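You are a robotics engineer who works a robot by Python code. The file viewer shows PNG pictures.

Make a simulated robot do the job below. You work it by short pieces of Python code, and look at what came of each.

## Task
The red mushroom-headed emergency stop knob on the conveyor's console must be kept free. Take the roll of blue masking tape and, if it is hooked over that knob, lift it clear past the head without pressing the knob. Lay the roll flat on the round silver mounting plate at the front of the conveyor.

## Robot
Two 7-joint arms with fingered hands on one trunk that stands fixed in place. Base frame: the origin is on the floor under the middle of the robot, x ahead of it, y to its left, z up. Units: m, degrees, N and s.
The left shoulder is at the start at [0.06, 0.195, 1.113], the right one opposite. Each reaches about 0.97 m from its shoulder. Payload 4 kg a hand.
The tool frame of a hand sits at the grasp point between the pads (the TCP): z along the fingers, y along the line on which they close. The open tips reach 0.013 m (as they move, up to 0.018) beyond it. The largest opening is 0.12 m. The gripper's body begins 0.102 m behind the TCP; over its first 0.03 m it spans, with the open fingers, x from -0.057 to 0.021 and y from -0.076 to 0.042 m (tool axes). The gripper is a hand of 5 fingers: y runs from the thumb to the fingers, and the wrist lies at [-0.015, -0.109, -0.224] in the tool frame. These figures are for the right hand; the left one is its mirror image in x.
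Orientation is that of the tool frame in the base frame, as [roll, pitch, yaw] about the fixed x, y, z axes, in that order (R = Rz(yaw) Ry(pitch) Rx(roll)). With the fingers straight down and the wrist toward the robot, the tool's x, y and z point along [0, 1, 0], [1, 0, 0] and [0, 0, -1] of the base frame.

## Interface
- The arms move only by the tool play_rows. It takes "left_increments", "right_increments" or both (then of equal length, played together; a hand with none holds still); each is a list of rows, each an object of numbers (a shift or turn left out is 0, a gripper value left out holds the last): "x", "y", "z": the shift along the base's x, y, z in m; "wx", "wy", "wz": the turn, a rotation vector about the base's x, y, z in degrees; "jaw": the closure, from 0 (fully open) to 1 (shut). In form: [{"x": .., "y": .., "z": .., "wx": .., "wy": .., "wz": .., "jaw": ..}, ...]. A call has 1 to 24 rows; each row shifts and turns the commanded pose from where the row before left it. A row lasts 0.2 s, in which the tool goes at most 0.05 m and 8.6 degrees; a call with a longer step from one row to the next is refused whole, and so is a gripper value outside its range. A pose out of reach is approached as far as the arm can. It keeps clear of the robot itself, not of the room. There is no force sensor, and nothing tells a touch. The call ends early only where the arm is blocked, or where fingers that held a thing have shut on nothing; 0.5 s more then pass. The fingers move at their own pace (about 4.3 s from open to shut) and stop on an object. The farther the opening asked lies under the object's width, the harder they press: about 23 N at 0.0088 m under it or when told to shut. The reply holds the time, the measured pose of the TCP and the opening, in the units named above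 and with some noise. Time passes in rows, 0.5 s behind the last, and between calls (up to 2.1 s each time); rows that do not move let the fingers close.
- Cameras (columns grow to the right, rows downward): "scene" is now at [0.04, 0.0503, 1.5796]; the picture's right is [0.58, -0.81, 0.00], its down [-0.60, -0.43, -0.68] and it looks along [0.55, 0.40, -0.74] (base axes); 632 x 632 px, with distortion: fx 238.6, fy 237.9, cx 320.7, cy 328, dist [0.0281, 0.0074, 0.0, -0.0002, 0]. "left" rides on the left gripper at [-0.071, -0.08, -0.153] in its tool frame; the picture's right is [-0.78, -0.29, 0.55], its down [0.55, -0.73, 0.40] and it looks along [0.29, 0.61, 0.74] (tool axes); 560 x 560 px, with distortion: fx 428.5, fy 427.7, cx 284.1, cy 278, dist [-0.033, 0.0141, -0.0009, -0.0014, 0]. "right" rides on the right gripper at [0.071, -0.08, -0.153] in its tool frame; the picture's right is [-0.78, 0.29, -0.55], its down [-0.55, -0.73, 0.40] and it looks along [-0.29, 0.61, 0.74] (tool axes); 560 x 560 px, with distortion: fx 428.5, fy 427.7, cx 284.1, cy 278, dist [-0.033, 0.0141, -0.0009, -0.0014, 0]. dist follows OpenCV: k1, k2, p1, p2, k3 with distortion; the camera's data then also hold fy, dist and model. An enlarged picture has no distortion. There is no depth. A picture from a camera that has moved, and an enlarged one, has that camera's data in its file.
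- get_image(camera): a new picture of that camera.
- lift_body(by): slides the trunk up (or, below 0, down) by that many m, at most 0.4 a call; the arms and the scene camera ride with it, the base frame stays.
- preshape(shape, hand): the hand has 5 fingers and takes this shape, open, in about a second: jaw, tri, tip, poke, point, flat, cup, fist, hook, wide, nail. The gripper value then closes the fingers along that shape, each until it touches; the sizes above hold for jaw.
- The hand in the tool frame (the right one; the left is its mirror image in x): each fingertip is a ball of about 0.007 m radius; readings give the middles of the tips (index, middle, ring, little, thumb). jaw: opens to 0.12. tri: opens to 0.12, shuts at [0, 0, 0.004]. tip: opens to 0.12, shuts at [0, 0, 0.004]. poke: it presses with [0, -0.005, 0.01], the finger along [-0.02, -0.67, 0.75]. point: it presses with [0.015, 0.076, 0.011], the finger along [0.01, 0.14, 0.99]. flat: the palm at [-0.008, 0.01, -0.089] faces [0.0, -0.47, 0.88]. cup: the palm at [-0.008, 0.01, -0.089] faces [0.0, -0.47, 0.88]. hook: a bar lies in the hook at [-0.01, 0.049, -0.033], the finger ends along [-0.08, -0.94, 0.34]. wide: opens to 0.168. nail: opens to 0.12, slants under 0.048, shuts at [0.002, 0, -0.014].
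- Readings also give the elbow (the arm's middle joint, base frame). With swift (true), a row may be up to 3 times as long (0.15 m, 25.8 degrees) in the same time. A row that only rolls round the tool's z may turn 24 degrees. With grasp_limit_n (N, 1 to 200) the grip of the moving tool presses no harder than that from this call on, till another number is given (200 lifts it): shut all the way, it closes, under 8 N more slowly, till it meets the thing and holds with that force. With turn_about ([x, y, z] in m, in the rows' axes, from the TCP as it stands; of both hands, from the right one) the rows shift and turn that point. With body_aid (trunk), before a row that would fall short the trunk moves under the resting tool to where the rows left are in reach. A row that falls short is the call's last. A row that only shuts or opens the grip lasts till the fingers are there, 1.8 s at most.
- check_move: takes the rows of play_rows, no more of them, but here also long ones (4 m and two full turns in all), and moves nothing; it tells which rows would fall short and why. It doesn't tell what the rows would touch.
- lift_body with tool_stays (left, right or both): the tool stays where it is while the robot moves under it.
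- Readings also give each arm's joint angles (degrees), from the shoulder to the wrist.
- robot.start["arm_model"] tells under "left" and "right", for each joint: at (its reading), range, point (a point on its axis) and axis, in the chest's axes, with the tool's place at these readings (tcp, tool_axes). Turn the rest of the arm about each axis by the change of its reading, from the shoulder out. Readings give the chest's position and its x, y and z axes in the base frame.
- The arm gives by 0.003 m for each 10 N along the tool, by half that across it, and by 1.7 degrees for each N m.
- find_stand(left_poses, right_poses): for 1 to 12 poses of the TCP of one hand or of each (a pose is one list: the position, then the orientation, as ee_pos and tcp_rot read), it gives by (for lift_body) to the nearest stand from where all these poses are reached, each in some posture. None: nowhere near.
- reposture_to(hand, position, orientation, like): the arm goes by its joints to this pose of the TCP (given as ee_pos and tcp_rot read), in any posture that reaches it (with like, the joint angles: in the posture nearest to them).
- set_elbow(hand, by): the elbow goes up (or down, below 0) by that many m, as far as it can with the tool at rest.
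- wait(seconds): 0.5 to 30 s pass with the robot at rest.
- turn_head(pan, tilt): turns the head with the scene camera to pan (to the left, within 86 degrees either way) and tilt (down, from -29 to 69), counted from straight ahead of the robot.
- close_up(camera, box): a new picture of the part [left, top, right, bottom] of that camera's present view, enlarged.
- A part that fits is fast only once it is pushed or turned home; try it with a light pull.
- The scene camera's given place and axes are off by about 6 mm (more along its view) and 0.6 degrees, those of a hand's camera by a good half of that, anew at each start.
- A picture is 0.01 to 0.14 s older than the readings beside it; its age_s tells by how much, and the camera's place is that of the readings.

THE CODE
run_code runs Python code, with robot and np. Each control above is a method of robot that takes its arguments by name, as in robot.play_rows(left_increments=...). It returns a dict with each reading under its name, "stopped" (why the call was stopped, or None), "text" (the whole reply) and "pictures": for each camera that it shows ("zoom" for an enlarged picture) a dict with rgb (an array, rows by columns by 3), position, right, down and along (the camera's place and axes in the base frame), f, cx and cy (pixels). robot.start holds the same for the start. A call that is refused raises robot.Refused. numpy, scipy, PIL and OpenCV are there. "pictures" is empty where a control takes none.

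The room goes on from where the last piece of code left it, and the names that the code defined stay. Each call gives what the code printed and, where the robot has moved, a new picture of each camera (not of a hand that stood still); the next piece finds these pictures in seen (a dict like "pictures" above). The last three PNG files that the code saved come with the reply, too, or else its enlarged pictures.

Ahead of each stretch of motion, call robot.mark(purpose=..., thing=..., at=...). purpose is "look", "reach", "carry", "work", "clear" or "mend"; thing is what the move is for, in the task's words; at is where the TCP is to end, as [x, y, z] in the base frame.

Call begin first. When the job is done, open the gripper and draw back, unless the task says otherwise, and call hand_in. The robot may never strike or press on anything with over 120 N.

Request:
begin()

```text
The code runs in /workdir/runs/start0.
time_s: 0.0
left_ee_pos: [0.4666, 0.4904, 1.0973]
left_tcp_rot: [-179.9, 0.0, 90.0]
left_opening: 0.12
left_shape: jaw
left_fingertips: [[-0.0068, 0.0671, 0.0048], [0.0116, 0.0678, 0.0044], [0.0285, 0.067, -0.0002], [0.0429, 0.0679, -0.0179], [-0.0001, -0.0675, 0.0025]]
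left_joint angles: [20.3, -4.3, -5.6, 108.3, 1.1, 34.6, -33.5]
left_elbow: [0.0699, 0.3218, 1.442]
right_ee_pos: [0.5623, 0.0414, 1.0946]
right_tcp_rot: [-179.9, 0.0, 90.0]
right_opening: 0.1195
right_shape: jaw
right_fingertips: [[0.0064, 0.0665, 0.0052], [-0.0119, 0.0671, 0.0057], [-0.0283, 0.0683, -0.0004], [-0.0428, 0.0691, -0.019], [-0.0006, -0.0674, 0.0022]]
right_joint angles: [-17.9, 25.6, 16.5, 94.9, 122.5, -49.9, -120.4]
right_elbow: [0.2341, -0.2351, 1.4204]
trunk travel left (down, up): [-0.535, 0.055]
chest position: [0.0024, 0.0022, 1.1137]
chest axes: [[1.0, 0.0, -0.0015], [0.0, 1.0, -0.001], [0.0015, 0.001, 1.0]]
head pan, tilt: [35.8, 47.3]
at 0 s; pictures: scene, right, left
```

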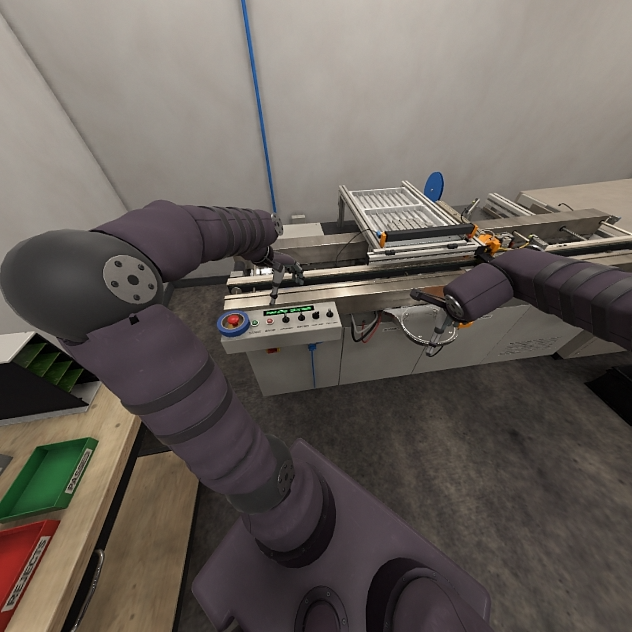

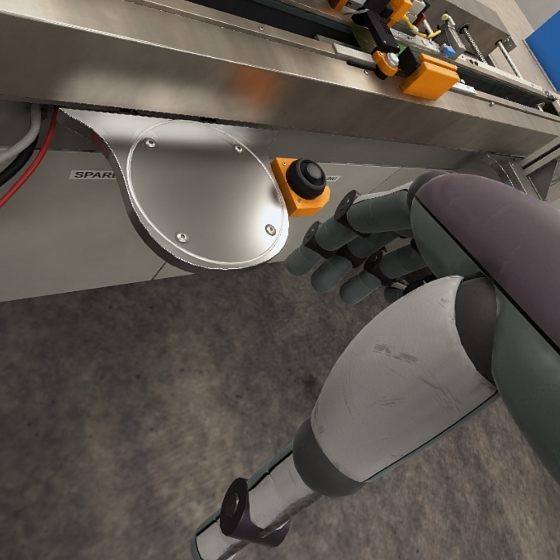

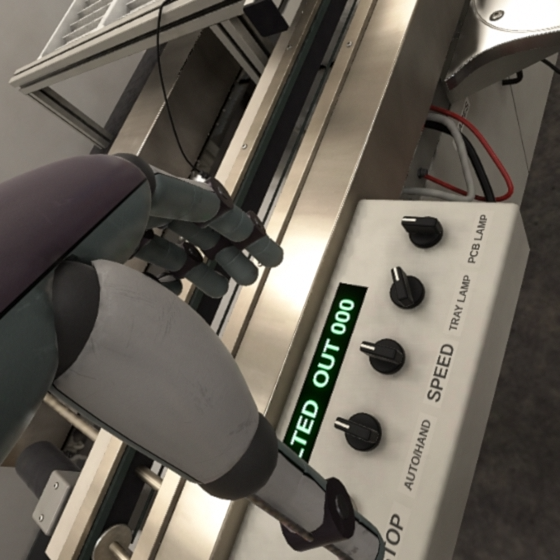

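```python
import json
print(robot.start.keys())
for k,v in robot.start['pictures'].items():
    print(k,{a:b for a,b in v.items() if a!='rgb'})
print(robot.start['arm_model'])
z1=robot.close_up(camera='scene',box=[200,285,280,365])
z2=robot.close_up(camera='scene',box=[375,280,480,385])
z3=robot.close_up(camera='scene',box=[200,220,400,420])
print({a:b for a,b in z1['pictures']['zoom'].items() if a!='rgb'})
```

```text
dict_keys(['stopped', 'text', 'time_s', 'left_ee_pos', 'left_tcp_rot', 'left_opening', 'left_shape', 'left_fingertips', 'left_joint angles', 'left_elbow', 'right_ee_pos', 'right_tcp_rot', 'right_opening', 'right_shape', 'right_fingertips', 'right_joint angles', 'right_elbow', 'trunk travel left (down, up)', 'chest position', 'chest axes', 'head pan, tilt', 'pictures', 'arm_model'])
scene {'position': array([0.04  , 0.0503, 1.5796]), 'right': array([ 0.5843, -0.8115,  0.    ]), 'down': array([-0.5972, -0.43  , -0.6771]), 'along': array([ 0.5495,  0.3957, -0.7359]), 'f': 238.6, 'cx': 320.7, 'cy': 328.0, 'fy': 237.9, 'dist': array([ 0.0281,  0.0074,  0.    , -0.0002,  0.    ]), 'model': 'radial', 'age_s': 0.044}
right {'position': array([0.4836, 0.1128, 1.2483]), 'right': array([ 0.2907, -0.7853,  0.5465]), 'down': array([-0.7367, -0.5482, -0.3959]), 'along': array([ 0.6105, -0.2875, -0.738 ]), 'f': 428.5, 'cx': 284.1, 'cy': 278.0, 'fy': 427.7, 'dist': array([-0.033 ,  0.0141, -0.0009, -0.0014,  0.    ]), 'model': 'radial', 'age_s': 0.047}
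left {'position': array([0.3872, 0.42  , 1.2527]), 'right': array([-0.2918, -0.7851, -0.5464]), 'down': array([-0.7355,  0.5494, -0.3965]), 'along': array([ 0.6115,  0.2862, -0.7377]), 'f': 428.5, 'cx': 284.1, 'cy': 278.0, 'fy': 427.7, 'dist': array([-0.033 ,  0.0141, -0.0009, -0.0014,  0.    ]), 'model': 'radial', 'age_s': 0.037}
{'left': {'at': [20.33, -4.34, -5.59, 108.3, 1.14, 34.63, -33.52], 'range': [[-129.0, 129.0], [-84.0, 118.0], [-147.0, 147.0], [2.0, 147.0], [-164.0, 164.0], [-115.0, 115.0], [-172.0, 172.0]], 'point': [[0.0586, 0.1367, -0.1556], [0.0584, 0.1935, 0.0006], [0.0507, 0.227, 0.1005], [0.0667, 0.3214, 0.3309], [0.1736, 0.3734, 0.3219], [0.3553, 0.5031, 0.2113], [0.3976, 0.5031, 0.1555]], 'axis': [[-0.0014, 0.342, 0.9397], [-0.3469, 0.8812, -0.3212], [0.0724, -0.3163, -0.9459], [-0.4363, 0.8428, -0.3152], [-0.8742, -0.3142, 0.3701], [-0.4405, 0.8339, -0.3325], [-0.6034, -0.0008, 0.7975]], 'slides': [False, False, False, False, False, False, False], 'tcp': [0.4644, 0.4883, -0.0121], 'tool_axes': [[-0.0001, 1.0, 0.0009], [1.0, 0.0001, 0.0019], [0.0019, 0.0009, -1.0]]}, 'right': {'at': [-17.91, 25.64, 16.54, 94.88, 122.52, -49.91, -120.4], 'range': [[-129.0, 129.0], [-84.0, 118.0], [-147.0, 147.0], [2.0, 147.0], [-164.0, 164.0], [-115.0, 115.0], [-172.0, 172.0]], 'point': [[0.0586, -0.1386, -0.1559], [0.0584, -0.1957, 0.0002], [0.1018, -0.2153, 0.0945], [0.2307, -0.2366, 0.3071], [0.3274, -0.1667, 0.3083], [0.4505, 0.0249, 0.2074], [0.4928, 0.0249, 0.1516]], 'axis': [[0.0014, 0.3438, -0.939], [-0.308, 0.8935, 0.3267], [0.4105, -0.185, 0.8929], [-0.5396, 0.7401, 0.4014], [0.6975, 0.66, -0.2792], [0.6877, -0.5069, 0.5198], [0.6033, 0.0007, -0.7975]], 'slides': [False, False, False, False, False, False, False], 'tcp': [0.5596, 0.0401, -0.016], 'tool_axes':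 [[0.0004, 1.0, 0.0012], [1.0, -0.0004, 0.0019], [0.0019, 0.0012, -1.0]]}}
{'position': array([0.04  , 0.0503, 1.5796]), 'right': array([ 0.5843, -0.8115,  0.    ]), 'down': array([-0.5972, -0.43  , -0.6771]), 'along': array([ 0.5495,  0.3957, -0.7359]), 'f': 1881.7, 'cx': 948.5, 'cy': 339.7, 'age_s': 0.044}
at 0 s; pictures: 002_zoom.png, 003_zoom.png, 004_zoom.png
```

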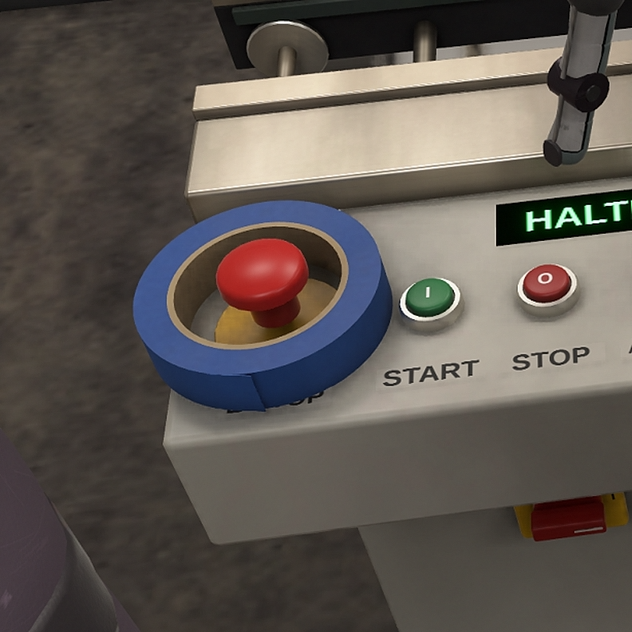

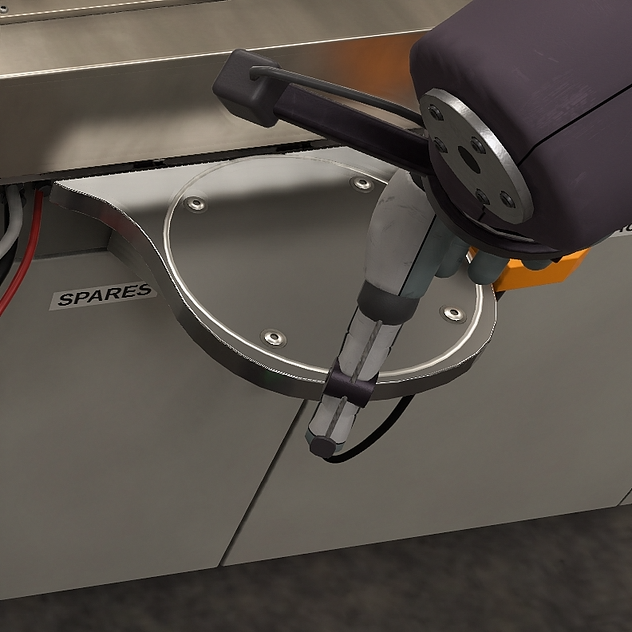

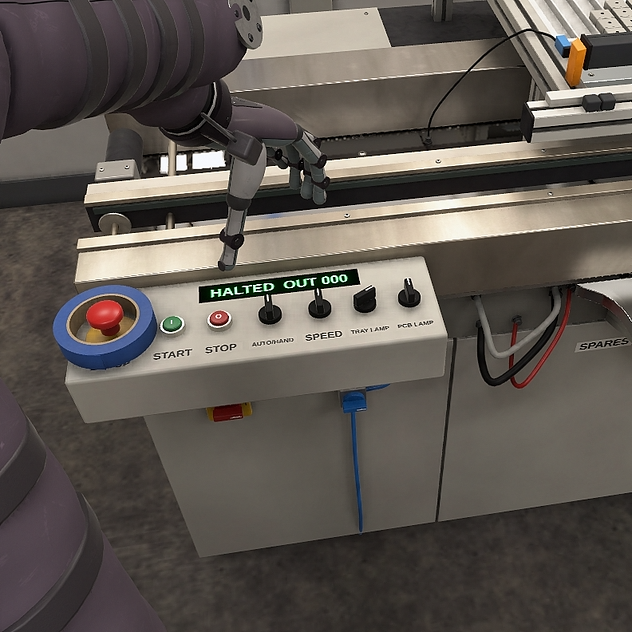

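```python
import cv2
from PIL import Image
from scipy.spatial.transform import Rotation as Rot
def ray(p,u,v):
    f=p['f'];fy=p.get('fy',f)
    if p.get('dist') is not None:
        K=np.array([[f,0,p['cx']],[0,fy,p['cy']],[0,0,1.]])
        x,y=cv2.undistortPoints(np.array([[[u,v]]],float),K,np.array(p['dist'],float))[0,0]
    else:
        x=(u-p['cx'])/f;y=(v-p['cy'])/fy
    d=x*np.array(p['right'])+y*np.array(p['down'])+np.array(p['along'])
    return np.array(p['position']),d/np.linalg.norm(d)
def proj(p,X):
    X=np.atleast_2d(X)-p['position']
    Xc=np.stack([X@p['right'],X@p['down'],X@p['along']],1)
    f=p['f'];fy=p.get('fy',f)
    K=np.array([[f,0,p['cx']],[0,fy,p['cy']],[0,0,1.]])
    d=np.array(p['dist'],float) if p.get('dist') is not None else np.zeros(5)
    return cv2.projectPoints(Xc,np.zeros(3),np.zeros(3),K,d)[0][:,0]
def tri(*rs):
    A=np.zeros((3,3));b=np.zeros(3)
    for o,d in rs:
        M=np.eye(3)-np.outer(d,d);A+=M;b+=M@o
    X=np.linalg.solve(A,b)
    return X,[round(float(np.linalg.norm(np.cross(X-o,d))),4) for o,d in rs]
def onplane(r,p0,n):
    o,d=r;return o+d*((np.array(p0)-o)@n)/(d@n)
np.set_printoptions(precision=4,suppress=True)
S0=robot.start['pictures']
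Z1=z1['pictures']['zoom'];Z2=z2['pictures']['zoom'];Z3=z3['pictures']['zoom']
Z4=robot.close_up(camera='scene',box=[265,275,350,360])['pictures']['zoom']
Z5=robot.close_up(camera='left',box=[270,190,550,470])['pictures']['zoom']
Z6=robot.close_up(camera='right',box=[90,70,340,320])['pictures']['zoom']
```

```text
at 0 s; pictures: 005_zoom.png, 006_zoom.png, 007_zoom.png
```

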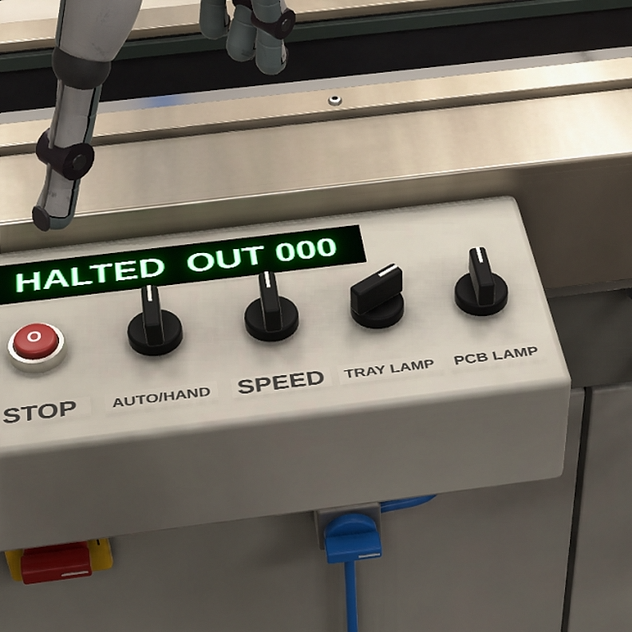

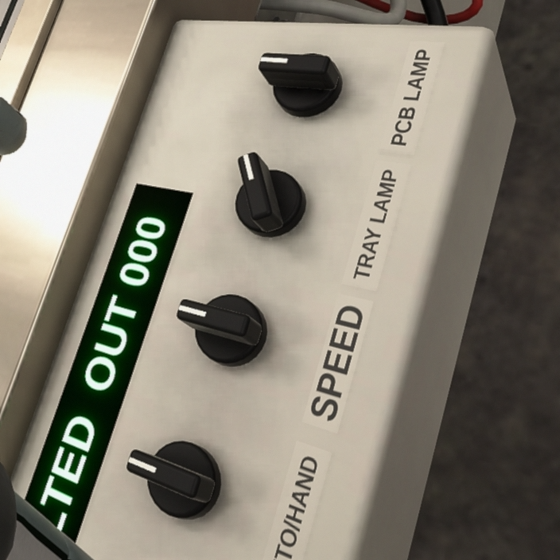

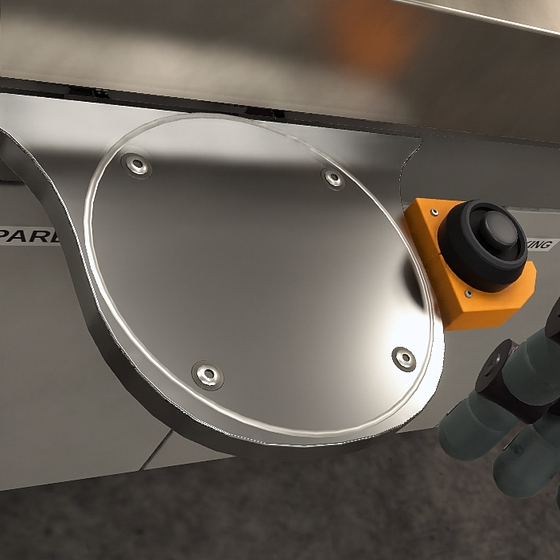

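```python
pairs={'disp_tr':((359,225),(136,183)),'disp_br':((366,262),(193,193)),
'cons_tr':((515,196),(178,20)),'cons_fr':((570,376),(492,29)),'cons_bot':((562,478),(516,120)),
'sw4mark':((478,254),(273,60)),'sw3mark':((390,271),(248,167)),'sw2':((267,279),(192,311)),'sw1':((150,293),(143,464)),
'S_speed':((246,386),(325,410)),'D_speed':((315,379),(349,317)),'P_pcb':((458,359),(400,141)),'P_lamp':((533,351),(421,54))}
CP={}
for k,(a,b) in pairs.items():
    CP[k],e=tri(ray(Z4,*a),ray(Z5,*b));print(k,CP[k],e)
pairs={'s1':((194,204),(136,163)),'s2':((362,183),(334,177)),'s3':((454,313),(404,357)),'s4':((273,338),(208,374))}
PP={}
for k,(a,b) in pairs.items():
    PP[k],e=tri(ray(Z2,*a),ray(Z6,*b));print(k,PP[k],e)
print(np.mean(list(PP.values()),0))
```

```text
disp_tr [0.6089 0.4953 0.9328] [0.0015, 0.0015]
disp_br [0.5871 0.4742 0.9333] [0.0014, 0.0014]
cons_tr [0.6759 0.4387 0.9347] [0.0009, 0.0009]
cons_fr [0.5765 0.3406 0.9352] [0.0002, 0.0002]
cons_bot [0.5772 0.3403 0.8551] [0.0006, 0.0006]
sw4mark [0.6034 0.4141 0.9596] [0.0015, 0.0015]
sw3mark [0.57   0.4459 0.9551] [0.001, 0.001]
sw2 [0.529  0.4933 0.9545] [0.0012, 0.0012]
sw1 [0.4879 0.5371 0.9515] [0.0007, 0.0007]
S_speed [0.4806 0.4704 0.9304] [0.0004, 0.0004]
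D_speed [0.5061 0.4458 0.9293] [0.0011, 0.0011]
P_pcb [0.5552 0.3928 0.9348] [0.0009, 0.0009]
P_lamp [0.5837 0.366  0.9334] [0.0014, 0.0014]
s1 [0.8384 0.1787 0.8798] [0.0029, 0.0029]
s2 [0.9028 0.0925 0.8982] [0.0016, 0.0016]
s3 [0.856  0.004  0.8644] [0.0013, 0.0013]
s4 [0.7648 0.0922 0.8663] [0.0013, 0.0013]
[0.8405 0.0919 0.8772]
at 0 s; pictures: none, as the robot has not moved
```

```python
Z7=robot.close_up(camera='left',box=[420,0,560,140])['pictures']['zoom']
Z8=robot.close_up(camera='scene',box=[210,300,260,350])['pictures']['zoom']
for z in [0.84,0.85,0.86,0.87,0.88,0.89,0.90]:
    A=np.array([onplane(ray(Z2,*a),[0,0,z],np.array([0,0,1.])) for a,b in pairs.values()])
    B=np.array([onplane(ray(Z6,*b),[0,0,z],np.array([0,0,1.])) for a,b in pairs.values()])
    print(z,A.mean(0),B.mean(0),np.linalg.norm(A-np.roll(A,1,0),axis=1),np.linalg.norm(B-np.roll(B,1,0),axis=1))
```

```text
0.84 [0.8848 0.0953 0.84  ] [0.8774 0.09   0.84  ] [0.1325 0.1336 0.1324 0.1331] [0.1307 0.1313 0.1299 0.1305]
0.85 [0.8734 0.0947 0.85  ] [0.8678 0.0906 0.85  ] [0.1307 0.1318 0.1306 0.1313] [0.1275 0.1281 0.1267 0.1273]
0.86 [0.8619 0.0941 0.86  ] [0.8581 0.0911 0.86  ] [0.1289 0.13   0.1288 0.1295] [0.1243 0.1249 0.1235 0.1241]
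0.87 [0.8505 0.0935 0.87  ] [0.8485 0.0917 0.87  ] [0.1272 0.1282 0.127  0.1277] [0.1211 0.1217 0.1204 0.1209]
0.88 [0.8391 0.0929 0.88  ] [0.8388 0.0922 0.88  ] [0.1254 0.1264 0.1252 0.1259] [0.1179 0.1185 0.1172 0.1177]
0.89 [0.8277 0.0923 0.89  ] [0.8292 0.0928 0.89  ] [0.1236 0.1246 0.1234 0.1241] [0.1147 0.1153 0.114  0.1145]
0.9 [0.8163 0.0917 0.9   ] [0.8195 0.0934 0.9   ] [0.1218 0.1228 0.1217 0.1223] [0.1115 0.112  0.1108 0.1113]
at 0 s; pictures: 008_zoom.png, 009_zoom.png
```

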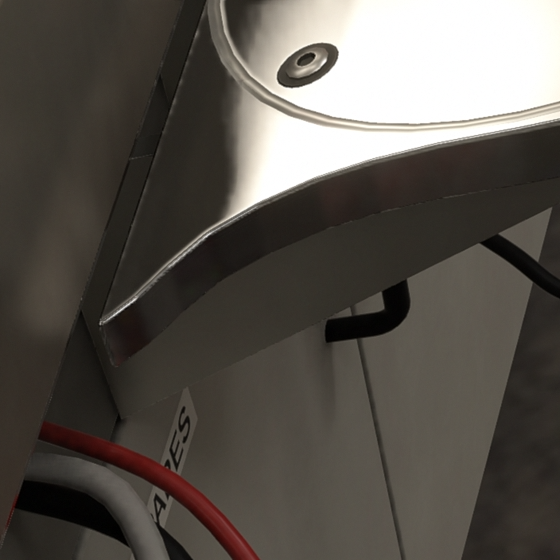

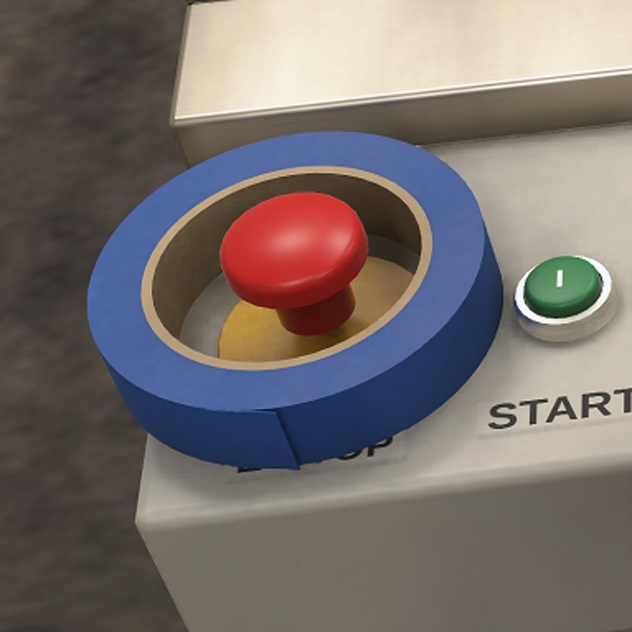

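```python
print('s1',tri(ray(Z2,194,204),ray(Z6,136,163),ray(Z7,306,61)))
print('s1 LR',tri(ray(Z6,136,163),ray(Z7,306,61)))
print('s1 SL',tri(ray(Z2,194,204),ray(Z7,306,61)))
print('corner',tri(ray(Z2,51,182),ray(S0['right'],59,108),ray(Z7,102,322)))
from scipy.optimize import least_squares
up=np.array([0,0,1.])
def circfit(p,pts,z):
    P=np.array([onplane(ray(p,*a),[0,0,z],up) for a in pts])[:,:2]
    r=least_squares(lambda q:np.linalg.norm(P-q[:2],axis=1)-q[2],[*P.mean(0),0.05])
    return r.x,np.abs(r.fun).max()
outer=[(88,300),(100,255),(140,207),(200,163),(270,137),(335,131),(400,141),(450,170),(480,210),(485,250),(465,300),(420,350),(350,390),(280,408),(210,411),(150,398),(108,365),(92,330)]
inner=[(153,292),(170,245),(220,200),(280,177),(330,172),(380,183),(412,208),(422,245),(405,290),(360,332),(300,357),(245,362),(195,352),(163,325)]
bottom=[(135,415),(170,447),(230,467),(298,469),(370,449),(440,408),(480,365),(500,315)]
for z in [0.95,0.957,0.965]:
    print(z,circfit(Z8,outer,z),circfit(Z8,inner,z))
for z in [0.925,0.932,0.94]:
    print('bottom',z,circfit(Z8,bottom,z))
head=[(220,258),(235,222),(270,200),(310,192),(345,202),(366,230),(365,260),(340,290),(300,306),(260,306),(232,290)]
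for z in [0.96,0.965,0.97,0.975,0.98]:
    print('head',z,circfit(Z8,head,z))
print('yellow',circfit(Z8,[(219,352),(222,328),(240,301),(370,256),(395,262),(412,274)],0.933))
print('stem',circfit(Z8,[(280,320),(292,331),(312,336),(335,330),(350,317),(355,300)],0.933))
print('start',circfit(Z8,[(516,300),(530,270),(570,254),(600,262),(612,285),(595,312),(555,324),(525,315)],0.94))
for n,a in dict(fl=(137,522),f2=(632,452),back=(420,146),back2=(632,124)).items(): print(n,onplane(ray(Z8,*a),[0,0,0.932],up))
```

```text
s1 (array([0.8669, 0.1837, 0.8536]), [0.0028, 0.0039, 0.0015])
s1 LR (array([0.8705, 0.1817, 0.8496]), [0.0022, 0.0022])
s1 SL (array([0.8644, 0.1859, 0.8572]), [0.0002, 0.0002])
corner (array([0.8315, 0.2776, 0.8501]), [0.0045, 0.005, 0.0018])
0.95 (array([0.3501, 0.6709, 0.0567]), np.float64(0.0012391126194446003)) (array([0.3506, 0.6711, 0.0384]), np.float64(0.0007598075390454762))
0.957 (array([0.3467, 0.664 , 0.0561]), np.float64(0.0012253359546076162)) (array([0.3472, 0.6642, 0.038 ]), np.float64(0.0007513598701708799))
0.965 (array([0.3428, 0.6561, 0.0553]), np.float64(0.001209591194270901)) (array([0.3432, 0.6563, 0.0375]), np.float64(0.0007417053913409549))
bottom 0.925 (array([0.3491, 0.669 , 0.0549]), np.float64(0.00044789555561892264))
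bottom 0.932 (array([0.3458, 0.6624, 0.0543]), np.float64(0.0004431059603517279))
bottom 0.94 (array([0.342 , 0.6548, 0.0537]), np.float64(0.0004376321375497705))
head 0.96 (array([0.3507, 0.6648, 0.0224]), np.float64(0.0019237133773534684))
head 0.965 (array([0.3482, 0.6599, 0.0223]), np.float64(0.0019081895430558028))
head 0.97 (array([0.3457, 0.6549, 0.0221]), np.float64(0.0018926657087163998))
head 0.975 (array([0.3432, 0.65  , 0.0219]), np.float64(0.0018771418742840155))
head 0.98 (array([0.3407, 0.645 , 0.0217]), np.float64(0.0018616180398005992))
yellow (array([0.3479, 0.6584, 0.0304]), np.float64(0.0003080076452629324))
stem (array([0.3518, 0.6664, 0.0108]), np.float64(0.00039112711025133043))
start (array([0.3962, 0.6073, 0.0141]), np.float64(0.0003395251262940744))
fl [0.2683 0.6445 0.932 ]
f2 [0.3669 0.5515 0.932 ]
back [0.4179 0.6962 0.932 ]
back2 [0.4636 0.6498 0.932 ]
at 0 s; pictures: none, as the robot has not moved
```

```python
def Rtool(th,tilt=0,side=0):
    # th: heading of tool y (thumb->fingers)
    R=Rot.from_euler('xyz',[180,0,90+th],degrees=True)
    return R*Rot.from_euler('xy',[tilt,side],degrees=True)
def eul(R): return [float(a) for a in R.as_euler('xyz',degrees=True)]
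for th in [-30,-20,-10,0,10]:
    for x in [0.868,0.855,0.84]:
        r=robot.find_stand(left_poses=[[x,0.094,0.868]+eul(Rtool(th)),[x,0.094,0.95]+eul(Rtool(th))])
        print(th,x,r['text'][:300])
r=robot.find_stand(left_poses=[[0.347,0.664,0.949]+eul(Rtool(90)),[0.347,0.664,1.04]+eul(Rtool(90))]);print(r['text'])
plate=[(88,215),(97,172),(130,133),(200,114),(280,130),(350,175),(405,245),(432,320),(425,375),(390,415),(310,435),(230,420),(160,375),(110,305),(92,255)]
print(circfit(Z6,plate,0.851))
plate2=[(165,240),(180,195),(230,163),(290,155),(180,285),(230,335),(300,368),(400,372),(455,350),(480,305)]
print(circfit(Z2,plate2,0.851))
Z9=robot.close_up(camera='scene',box=[330,240,490,400])['pictures']['zoom']
Z10=robot.close_up(camera='right',box=[0,0,360,360])['pictures']['zoom']
```

```text
-30 0.868 by: None
-30 0.855 by: None
-30 0.84 by: None
-20 0.868 by: None
-20 0.855 by: None
-20 0.84 by: None
-10 0.868 by: None
-10 0.855 by: None
-10 0.84 by: 0.0
0 0.868 by: None
0 0.855 by: None
0 0.84 by: 0.0
10 0.868 by: None
10 0.855 by: None
10 0.84 by: 0.0
by: 0.0
(array([0.8641, 0.0899, 0.1039]), np.float64(0.002415196810287387))
(array([0.8701, 0.0943, 0.1066]), np.float64(0.0022638499648027915))
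at 0 s; pictures: scene, 026_zoom.png, 027_zoom.png
```

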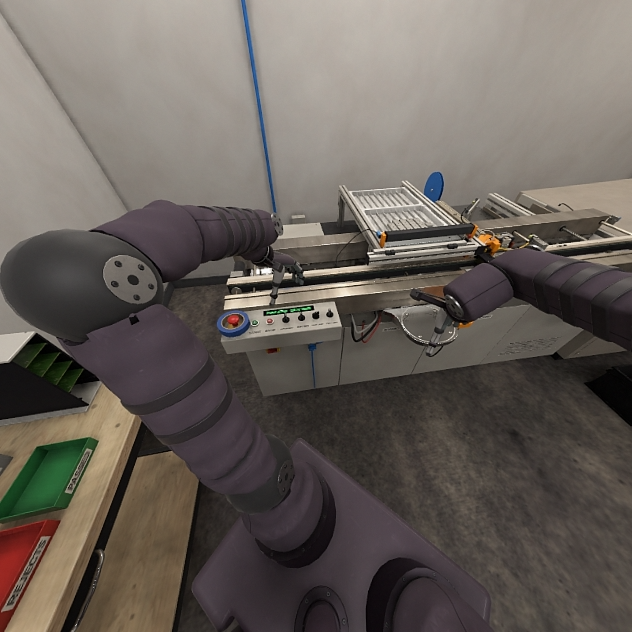

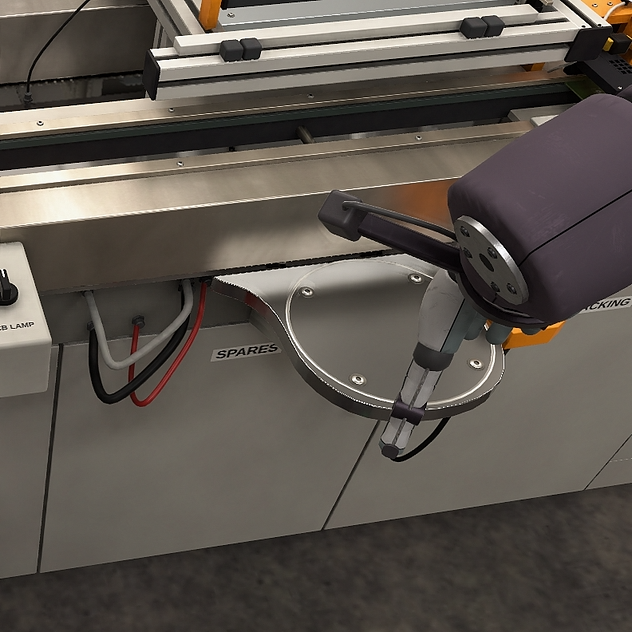

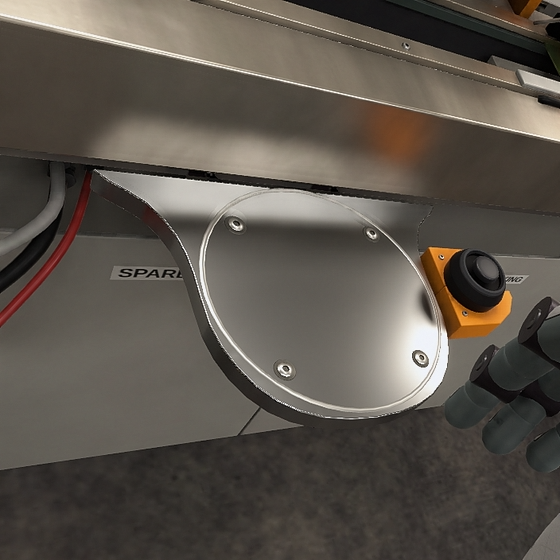

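```python
for th,t,s in [(0,0,0),(0,-4,0),(0,-4,-5),(-5,-4,-5),(0,-5,-6)]:
    lo,hi=0.835,0.885
    for i in range(4):
        x=(lo+hi)/2
        r=robot.find_stand(left_poses=[[x,0.088,0.868]+eul(Rtool(th,t,s)),[x,0.088,0.92]+eul(Rtool(th,t,s))])
        if 'None' in r['text']: hi=x
        else: lo=x;b=r['text']
    print(th,t,s,lo,b)
print('rail screw',tri(ray(Z4,335,100),ray(S0['left'],245,147)),tri(ray(Z9,181,163),ray(S0['left'],349,44)))
print('rail screw R',tri(ray(Z9,419,137),ray(Z10,407,45)))
```

```text
0 0 0 0.8474999999999999 by: 0.0
0 -4 0 0.850625 by: -0.1
0 -4 -5 0.835 by: -0.1
-5 -4 -5 0.835 by: -0.1
0 -5 -6 0.835 by: -0.1
rail screw (array([0.5144, 0.4372, 1.139 ]), [0.0287, 0.0287]) (array([0.857 , 0.3538, 0.9616]), [0.0001, 0.0001])
rail screw R (array([1.1324, 0.1646, 0.9141]), [0.0035, 0.0035])
at 0 s; pictures: scene
```

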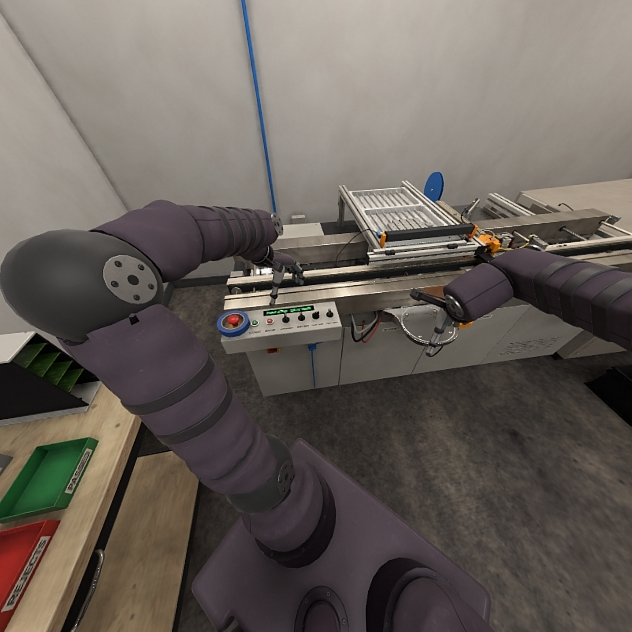

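```python
AM=robot.start['arm_model']
CH=np.array(robot.start['chest position']);CA=np.array(robot.start['chest axes']).T
def fk(q,side='left',dz=0,allp=False):
    m=AM[side];R=np.eye(3);t=np.zeros(3);pts=[]
    for i in range(7):
        a=np.array(m['axis'][i]);a=a/np.linalg.norm(a);p=np.array(m['point'][i])
        pts.append(R@p+t)
        Ri=Rot.from_rotvec(a*np.radians(q[i]-m['at'][i])).as_matrix()
        t=R@(p-Ri@p)+t;R=R@Ri
    P=R@np.array(m['tcp'])+t;RR=R@np.array(m['tool_axes']).T
    o=CH+[0,0,dz]
    if allp: return [CA@p+o for p in pts]
    return CA@P+o,CA@RR
def ik(P,R,q0,side='left',dz=0,reg=1e-5,mar=3):
    rg=np.array(AM[side]['range'])
    q0=np.clip(q0,rg[:,0]+mar+.01,rg[:,1]-mar-.01)
    def f(q):
        p,r=fk(q,side,dz)
        return np.r_[p-P,0.3*Rot.from_matrix(r@R.as_matrix().T).as_rotvec(),reg*(q-q0)]
    s=least_squares(f,q0,bounds=(rg[:,0]+mar,rg[:,1]-mar),max_nfev=60)
    return s.x,np.linalg.norm(s.fun[:6])
qL=np.array(AM['left']['at'])
print(fk(qL))
qp,e=ik(np.array([0.347,0.664,0.949]),Rtool(90),qL);print(qp,e)
for th,t,s in [(0,0,0),(0,-4,0),(0,-4,-5),(10,-4,0),(-10,-4,0)]:
    for x in [0.84,0.855,0.868]:
        q,e=ik(np.array([x,0.088,0.868]),Rtool(th,t,s),qL);print(th,t,s,x,q.round(0),round(e,4))
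```

```text
(array([0.4668, 0.4905, 1.1004]), array([[-0.0001,  1.    ,  0.0004],
       [ 1.    ,  0.0001, -0.0001],
       [-0.0001,  0.0004, -1.    ]]))
[-16.0397  46.062  -82.4748 108.5773  26.0711  16.2705  25.8162] 4.249609580766471e-06
0 0 0 0.84 [-21.  73. -22.  52. -15.  25.  26.] 0.0
0 0 0 0.855 [-19.  77. -20.  44. -16.  29.  24.] 0.0
0 0 0 0.868 [-14.  79. -10.  38. -28.  33.  28.] 0.0
0 -4 0 0.84 [-26.  74. -32.  56.  -3.  18.  21.] 0.0
0 -4 0 0.855 [-23.  76. -28.  51.  -8.  21.  23.] 0.0
0 -4 0 0.868 [-20.  78. -24.  45. -13.  24.  25.] 0.0
0 -4 -5 0.84 [-23.  72. -27.  57.  -1.  17.  17.] 0.0
0 -4 -5 0.855 [-20.  74. -24.  51.  -5.  20.  19.] 0.0
0 -4 -5 0.868 [-17.  76. -19.  46. -12.  23.  22.] 0.0
10 -4 0 0.84 [-30.  78. -40.  56.  -4.  21.  37.] 0.0
10 -4 0 0.855 [-27.  79. -36.  50.  -9.  24.  39.] 0.0
10 -4 0 0.868 [-23.  81. -32.  44. -15.  27.  40.] 0.0
-10 -4 0 0.84 [-19.  70. -20.  56.  -6.  18.   6.] 0.0
-10 -4 0 0.855 [-16.  72. -16.  51. -12.  21.   9.] 0.0
-10 -4 0 0.868 [-14.  75. -13.  44. -15.  24.  10.] 0.0
at 0 s; pictures: none, as the robot has not moved
```

```python
def row(dp,dR=None,jaw=None):
    r=dict(x=float(dp[0]),y=float(dp[1]),z=float(dp[2]))
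    if dR is not None:
        w=dR.as_rotvec(degrees=True);r.update(wx=float(w[0]),wy=float(w[1]),wz=float(w[2]))
    if jaw is not None:r['jaw']=float(jaw)
    return r
def rows_from(poses):
    return [row(np.array(b[0])-np.array(a[0]),b[1]*a[1].inv(),b[2] if len(b)>2 else None) for a,b in zip(poses[:-1],poses[1:])]
P0=np.array(robot.start['left_ee_pos']);R0=Rot.from_euler('xyz',robot.start['left_tcp_rot'],degrees=True)
for t,s,x in [(0,0,0.85),(0,0,0.86),(-4,0,0.86),(-4,-5,0.86)]:
    ps=[(P0,R0),([0.347,0.664,1.04],Rtool(90,t,s)),([0.347,0.664,0.949],Rtool(90,t,s)),([0.347,0.664,1.04],Rtool(90,t,s)),([0.6,0.38,1.04],Rtool(45,t,s)),([x-0.02,0.088,0.95],Rtool(0,t,s)),([x,0.088,0.90],Rtool(0,t,s)),([x,0.088,0.868],Rtool(0,t,s))]
    L=rows_from(ps)
    Rr=[row([-0.1,-0.33,0])]+[row([0,0,0])]*(len(L)-1)
    print(t,s,x,robot.check_move(left_increments=L,right_increments=Rr)['text'])
```

```text
0 0 0.85 every row is in reach
left fingertips at the last pose, as now bent (base frame): [[0.917, 0.081, 0.865], [0.917, 0.098, 0.865], [0.918, 0.115, 0.87], [0.919, 0.13, 0.888], [0.783, 0.087, 0.868]]
right fingertips at the last pose, as now bent (base frame): [[0.529, -0.283, 1.091], [0.529, -0.3, 1.091], [0.53, -0.317, 1.096], [0.531, -0.332, 1.114], [0.395, -0.289, 1.094]]
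0 0 0.86 every row is in reach
left fingertips at the last pose, as now bent (base frame): [[0.927, 0.081, 0.865], [0.927, 0.098, 0.865], [0.928, 0.115, 0.87], [0.929, 0.13, 0.888], [0.793, 0.087, 0.868]]
right fingertips at the last pose, as now bent (base frame): [[0.529, -0.283, 1.091], [0.529, -0.3, 1.091], [0.53, -0.317, 1.096], [0.531, -0.332, 1.114], [0.395, -0.289, 1.094]]
-4 0 0.86 every row is in reach
left fingertips at the last pose, as now bent (base frame): [[0.927, 0.081, 0.87], [0.927, 0.098, 0.87], [0.928, 0.115, 0.875], [0.927, 0.13, 0.893], [0.793, 0.087, 0.863]]
right fingertips at the last pose, as now bent (base frame): [[0.529, -0.283, 1.091], [0.529, -0.3, 1.091], [0.53, -0.317, 1.096], [0.531, -0.332, 1.114], [0.395, -0.289, 1.094]]
-4 -5 0.86 every row is in reach
left fingertips at the last pose, as now bent (base frame): [[0.927, 0.081, 0.87], [0.927, 0.098, 0.869], [0.928, 0.115, 0.872], [0.927, 0.132, 0.889], [0.793, 0.086, 0.863]]
right fingertips at the last pose, as now bent (base frame): [[0.529, -0.283, 1.091], [0.529, -0.3, 1.091], [0.53, -0.317, 1.096], [0.531, -0.332, 1.114], [0.395, -0.289, 1.094]]
at 0 s; pictures: scene
```

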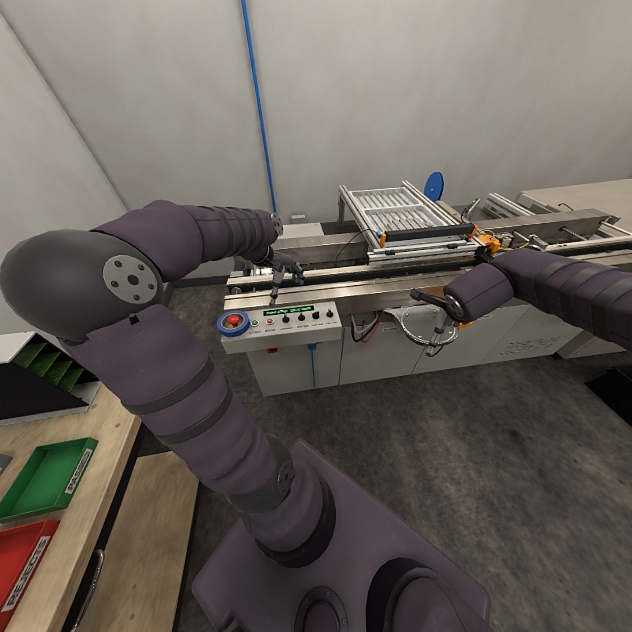

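```python
def prof(n,ramp=3):
    w=np.array([min(1,(i+1)/ramp,(n-i)/ramp) for i in range(n)]);return np.r_[0,np.cumsum(w)/w.sum()]
def pose(r,side='left'):
    return np.array(r[side+'_ee_pos']),Rot.from_euler('xyz',r[side+'_tcp_rot'],degrees=True)
def line(P0,R0,P1,R1,n,jaw=None,ramp=3):
    w=(R1*R0.inv()).as_rotvec()
    return rows_from([(P0+(np.array(P1)-P0)*s,Rot.from_rotvec(w*s)*R0,jaw) for s in prof(n,ramp)])
Pc=np.array([0.349,0.664,1.02]);Rc=Rtool(90)
robot.mark(purpose='reach',thing='roll of blue masking tape',at=[0.349,0.664,0.95])
r=robot.preshape(shape='wide',hand='left');print(r['left_fingertips'],r['left_opening'])
r=robot.play_rows(left_increments=line(P0,R0,Pc,Rc,13,jaw=0.17))
print(r['text'])
```

```text
[[-0.0061, 0.0898, -0.0114], [0.0108, 0.0905, -0.0122], [0.0278, 0.0895, -0.0167], [0.0446, 0.0868, -0.0321], [-0.0002, -0.0905, -0.0148]] 0.1672
time_s: 4.8
left_ee_pos: [0.3484, 0.6629, 1.0212]
left_tcp_rot: [179.9, -0.1, 179.9]
left_opening: 0.1314
left_shape: wide
left_fingertips: [[-0.0059, 0.0773, -0.001], [0.0113, 0.0762, -0.001], [0.0276, 0.0779, -0.0058], [0.0442, 0.0776, -0.0228], [0.0002, -0.0771, -0.0039]]
left_joint angles: [53.6, 1.2, 9.1, 121.0, -76.6, 38.1, 101.7]
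left_elbow: [0.091, 0.3466, 1.4323]
right_ee_pos: [0.5624, 0.0416, 1.0946]
right_tcp_rot: [-179.9, 0.1, 90.0]
right_opening: 0.1195
right_shape: jaw
right_fingertips: [[0.0064, 0.0665, 0.0052], [-0.0119, 0.0671, 0.0057], [-0.0283, 0.0683, -0.0004], [-0.0428, 0.0691, -0.019], [-0.0006, -0.0674, 0.0022]]
right_joint angles: [-17.9, 25.7, 16.6, 94.8, 122.6, -50.0, -120.5]
right_elbow: [0.2341, -0.2351, 1.4204]
left joints allow a turn about the tool's z of: [30.0, -140.0]
trunk travel left (down, up): [-0.535, 0.055]
chest position: [0.0023, 0.0024, 1.1137]
chest axes: [[1.0, 0.0, -0.0013], [0.0, 1.0, -0.0011], [0.0013, 0.0011, 1.0]]
head pan, tilt: [35.8, 47.3]
at 5 s; pictures: scene, left
```

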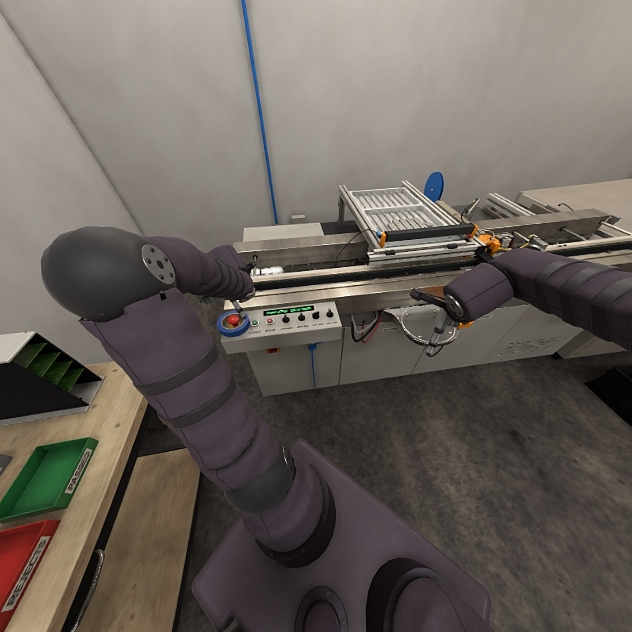

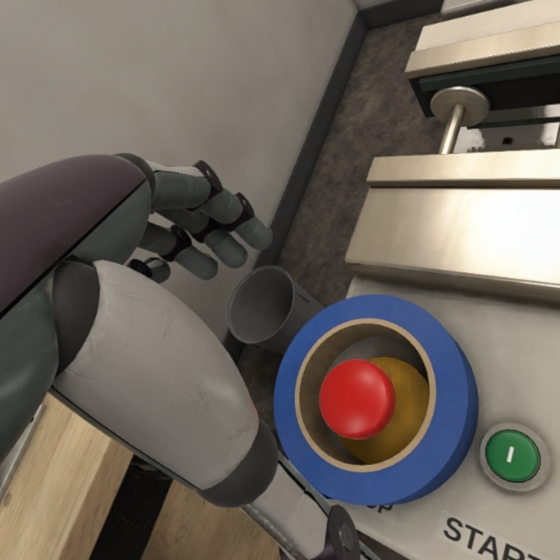

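```python
L1=seen['left']
Z11=robot.close_up(camera='left',box=[260,260,560,560])['pictures']['zoom']
print({a:b for a,b in Z11.items() if a!='rgb'})
Z12=robot.close_up(camera='scene',box=[200,275,280,355])['pictures']['zoom']
```

```text
{'position': array([0.421 , 0.5829, 1.1758]), 'right': array([ 0.7831, -0.2928, -0.5486]), 'down': array([-0.5519, -0.734 , -0.3959]), 'along': array([-0.2868,  0.6128, -0.7364]), 'f': 781.5, 'cx': 44.4, 'cy': 32.8, 'age_s': 0.029}
at 7 s; pictures: 058_zoom.png, 059_zoom.png
```

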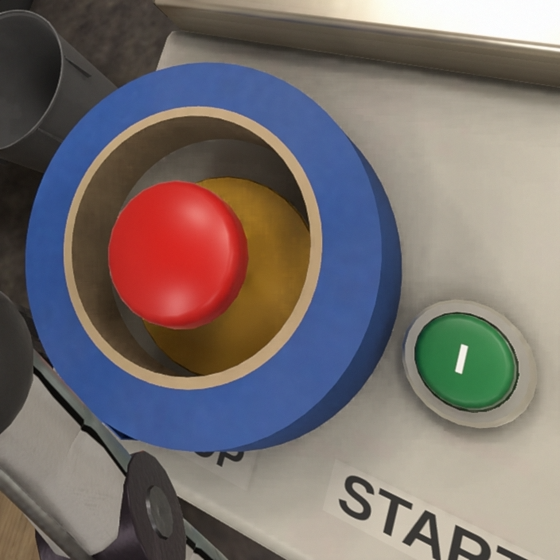

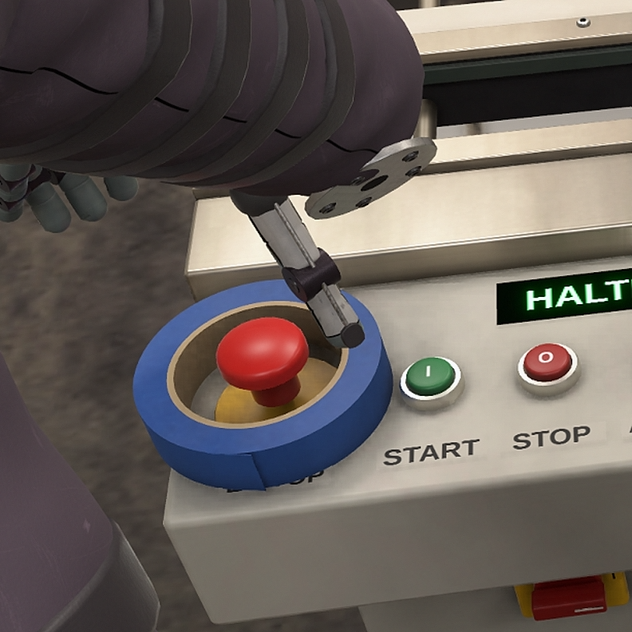

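```python
print('I',tri(ray(Z11,462,359),ray(Z8,560,279)))
print('S',tri(ray(Z11,354,495),ray(Z8,498,416)))
print('railcorner',tri(ray(L1,346,262),ray(Z12,187,273)))
print('head',tri(ray(Z11,178,254),ray(Z8,294,250)))
def edge_pts(p,c,cond,r0,r1,n=48):
    im=cv2.GaussianBlur(p['rgb'].astype(np.float32),(3,3),0);out=[]
    for a in np.linspace(0,2*np.pi,n,endpoint=False):
        for rr in np.arange(r0,r1,0.5):
            u,v=c[0]+rr*np.cos(a),c[1]+rr*np.sin(a)
            if not(0<=u<im.shape[1]-1 and 0<=v<im.shape[0]-1):break
            if cond(im[int(round(v)),int(round(u))]): out.append((u,v));break
    return out
blue=lambda c:c[2]>c[0]+15
e11=edge_pts(Z11,(192,250),blue,60,200);e8=edge_pts(Z8,(287,268),blue,70,200)
outer11=[(26,260),(40,180),(80,115),(140,76),(210,62),(280,82),(335,130),(370,195),(382,270),(368,345),(325,410),(270,442),(205,451),(130,432),(60,370),(35,320)]
bottom11=[(385,195),(398,240),(401,290),(390,340),(365,385),(330,420)]
head11=[(108,255),(120,212),(150,187),(180,181),(220,197),(243,230),(247,265),(232,303),(205,324),(175,328),(140,315),(116,288)]
for z in [0.95,0.953,0.956,0.959,0.962]:
    print(z,'core',circfit(Z11,e11,z),circfit(Z8,e8,z),'outer',circfit(Z11,outer11,z))
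for z in [0.928,0.932,0.936]:print('bottom',z,circfit(Z11,bottom11,z))
for z in [0.962,0.966,0.97]:print('head',z,circfit(Z11,head11,z))
print('yellow',circfit(Z11,[(200,181),(230,177),(265,187),(295,210),(308,232),(146,325),(160,350),(190,372)],0.932))
ft=np.array(r['left_fingertips']);Pm,Rm=pose(r)
print('tips in scene',proj(Z12,Pm+Rm.apply(ft)),'in left',proj(L1,Pm+Rm.apply(ft)))
```

```text
I (array([0.4007, 0.6134, 0.9369]), [0.0008, 0.0008])
S (array([0.357 , 0.5964, 0.9267]), [0.0006, 0.0006])
railcorner (array([0.3759, 0.7588, 0.9402]), [0.0002, 0.0002])
head (array([0.3503, 0.6641, 0.9604]), [0.0001, 0.0001])
0.95 core (array([0.3498, 0.6722, 0.0429]), np.float64(0.0002018678164810439)) (array([0.3505, 0.6715, 0.0416]), np.float64(0.00042544705441509983)) outer (array([0.3499, 0.6718, 0.0583]), np.float64(0.0020543719453822926))
0.953 core (array([0.3508, 0.671 , 0.0423]), np.float64(0.0001991857817213727)) (array([0.349 , 0.6685, 0.0414]), np.float64(0.0004234198289108787)) outer (array([0.3509, 0.6706, 0.0575]), np.float64(0.002027077368015648))
0.956 core (array([0.3517, 0.6698, 0.0417]), np.float64(0.00019650374695680262)) (array([0.3475, 0.6656, 0.0412]), np.float64(0.00042139260340207096)) outer (array([0.3518, 0.6694, 0.0568]), np.float64(0.0019997827908094373))
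0.959 core (array([0.3527, 0.6686, 0.0412]), np.float64(0.00019382171219421013)) (array([0.346 , 0.6626, 0.041 ]), np.float64(0.0004193653779306916)) outer (array([0.3528, 0.6683, 0.056 ]), np.float64(0.0019724882133873856))
0.962 core (array([0.3536, 0.6674, 0.0406]), np.float64(0.00019113967744325416)) (array([0.3445, 0.6596, 0.0408]), np.float64(0.00041733815240792976)) outer (array([0.3537, 0.6671, 0.0552]), np.float64(0.001945193636148937))
bottom 0.928 (array([0.3514, 0.6692, 0.056 ]), np.float64(0.00016861729579555756))
bottom 0.932 (array([0.3526, 0.6678, 0.0551]), np.float64(0.00016589546697652613))
bottom 0.936 (array([0.3537, 0.6664, 0.0542]), np.float64(0.00016317363816528013))
head 0.962 (array([0.3501, 0.6645, 0.0215]), np.float64(0.0009309074709791913))
head 0.966 (array([0.3515, 0.663 , 0.0211]), np.float64(0.0009134910543041642))
head 0.97 (array([0.3528, 0.6615, 0.0207]), np.float64(0.0008960746376348548))
yellow (array([0.3514, 0.6627, 0.031 ]), np.float64(0.0005690616467901831))
tips in scene [[121.3627 182.8037]
 [ 91.229  203.9032]
 [ 54.4198 213.7679]
 [  8.5787 204.7909]
 [341.7969 326.2408]] in left [[258.1022 244.4049]
 [234.2495 263.9383]
 [205.6283 274.6711]
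 [160.9092 279.4795]
 [362.7115 587.3442]]
at 7 s; pictures: none, as the robot has not moved
```

```python
G=np.array([0.3535,0.6705,0.9455])
robot.mark(purpose='reach',thing='roll of blue masking tape',at=G.tolist())
d=G-Pm
fz=[0.2,0.3,0.27,0.15,0.08];fxy=[0.4,0.4,0.2,0,0]
r=robot.play_rows(left_increments=[row([d[0]*a,d[1]*a,d[2]*b],jaw=0.2) for a,b in zip(fxy,fz)])
print(r['text'])
Z13=robot.close_up(camera='scene',box=[200,280,280,360])['pictures']['zoom']
```

```text
time_s: 9.1
left_ee_pos: [0.3536, 0.6695, 0.9474]
left_tcp_rot: [-180.0, -0.1, 179.7]
left_opening: 0.1345
left_shape: wide
left_fingertips: [[-0.0066, 0.0736, 0.0009], [0.0107, 0.0733, 0.0012], [0.0288, 0.0745, -0.005], [0.0446, 0.0765, -0.0217], [0.0, -0.0735, -0.0021]]
left_joint angles: [55.0, 9.4, 5.5, 122.8, -93.5, 33.6, 118.0]
left_elbow: [0.1173, 0.3816, 1.4075]
right_ee_pos: [0.5623, 0.0415, 1.0947]
right_tcp_rot: [-179.9, 0.1, 90.0]
right_opening: 0.1195
right_shape: jaw
right_fingertips: [[0.0064, 0.0665, 0.0052], [-0.0119, 0.0671, 0.0057], [-0.0283, 0.0683, -0.0004], [-0.0428, 0.0691, -0.019], [-0.0006, -0.0674, 0.0022]]
right_joint angles: [-17.9, 25.7, 16.6, 94.8, 122.6, -50.0, -120.5]
right_elbow: [0.2341, -0.2351, 1.4204]
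left joints allow a turn about the tool's z of: [30.0, -140.0]
trunk travel left (down, up): [-0.535, 0.055]
chest position: [0.0023, 0.0025, 1.1137]
chest axes: [[1.0, 0.0, -0.0014], [0.0, 1.0, -0.0012], [0.0014, 0.0012, 1.0]]
head pan, tilt: [35.8, 47.3]
at 9 s; pictures: scene, left, 061_zoom.png
```

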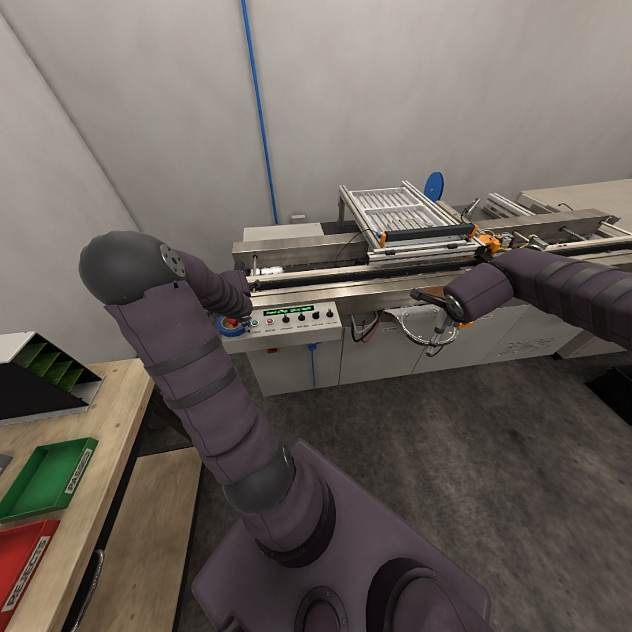

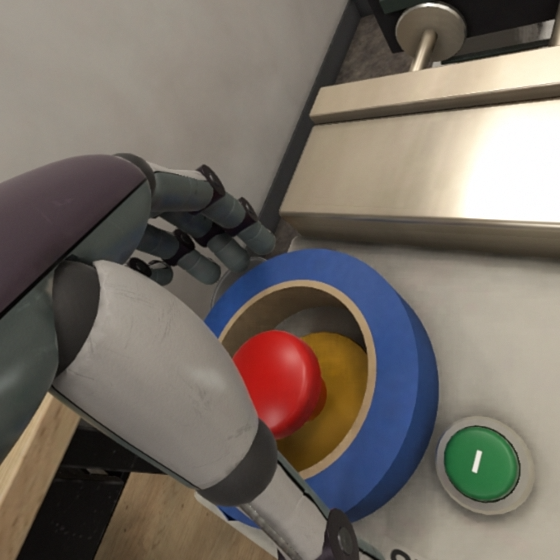

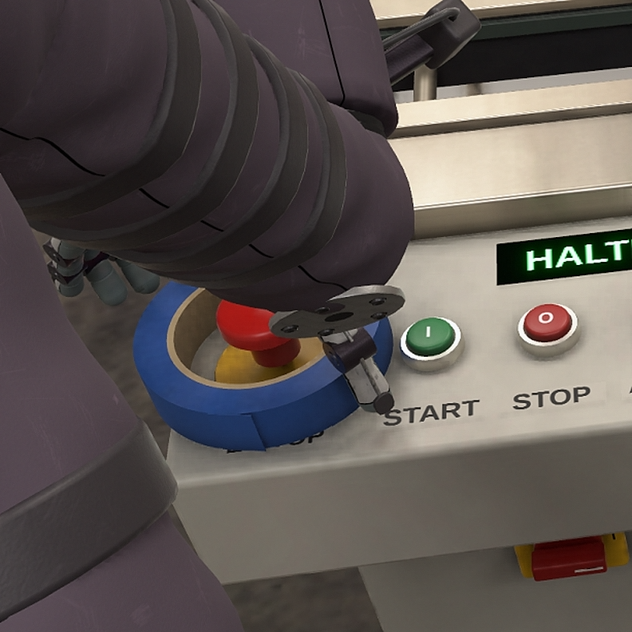

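```python
L2=seen['left']
g=robot.get_image(camera='left');L2=g['pictures']['left'];print(g.get('left_ee_pos'),L2['position'])
e2=[p for p in edge_pts(L2,(300,380),blue,50,130,72) if p[0]>300 or p[1]<325]
for z in [0.948,0.951,0.954,0.957]:
    print(z,circfit(L2,e2,z),circfit(Z11,e11,z))
print('I',tri(ray(Z11,462,359),ray(L2,477,461)))
print('rail',tri(ray(L1,346,262),ray(L2,279,213)))
```

```text
None [0.4246 0.5897 1.1004]
0.948 (array([0.3469, 0.6746, 0.0448]), np.float64(0.00038608477084034476)) (array([0.3492, 0.673 , 0.0433]), np.float64(0.0002036558396565219))
0.951 (array([0.3485, 0.6729, 0.0439]), np.float64(0.00037848467707864153)) (array([0.3501, 0.6718, 0.0427]), np.float64(0.00020097380489451228))
0.954 (array([0.35  , 0.6712, 0.043 ]), np.float64(0.0003708845833200608)) (array([0.3511, 0.6706, 0.0421]), np.float64(0.0001982917701387546))
0.957 (array([0.3515, 0.6696, 0.0421]), np.float64(0.0003632844895679818)) (array([0.352 , 0.6694, 0.0415]), np.float64(0.0001956097353761066))
I (array([0.4017, 0.612 , 0.9424]), [0.0002, 0.0002])
rail (array([0.3789, 0.7474, 0.9557]), [0.0001, 0.0001])
at 9 s; pictures: none, as the robot has not moved
```

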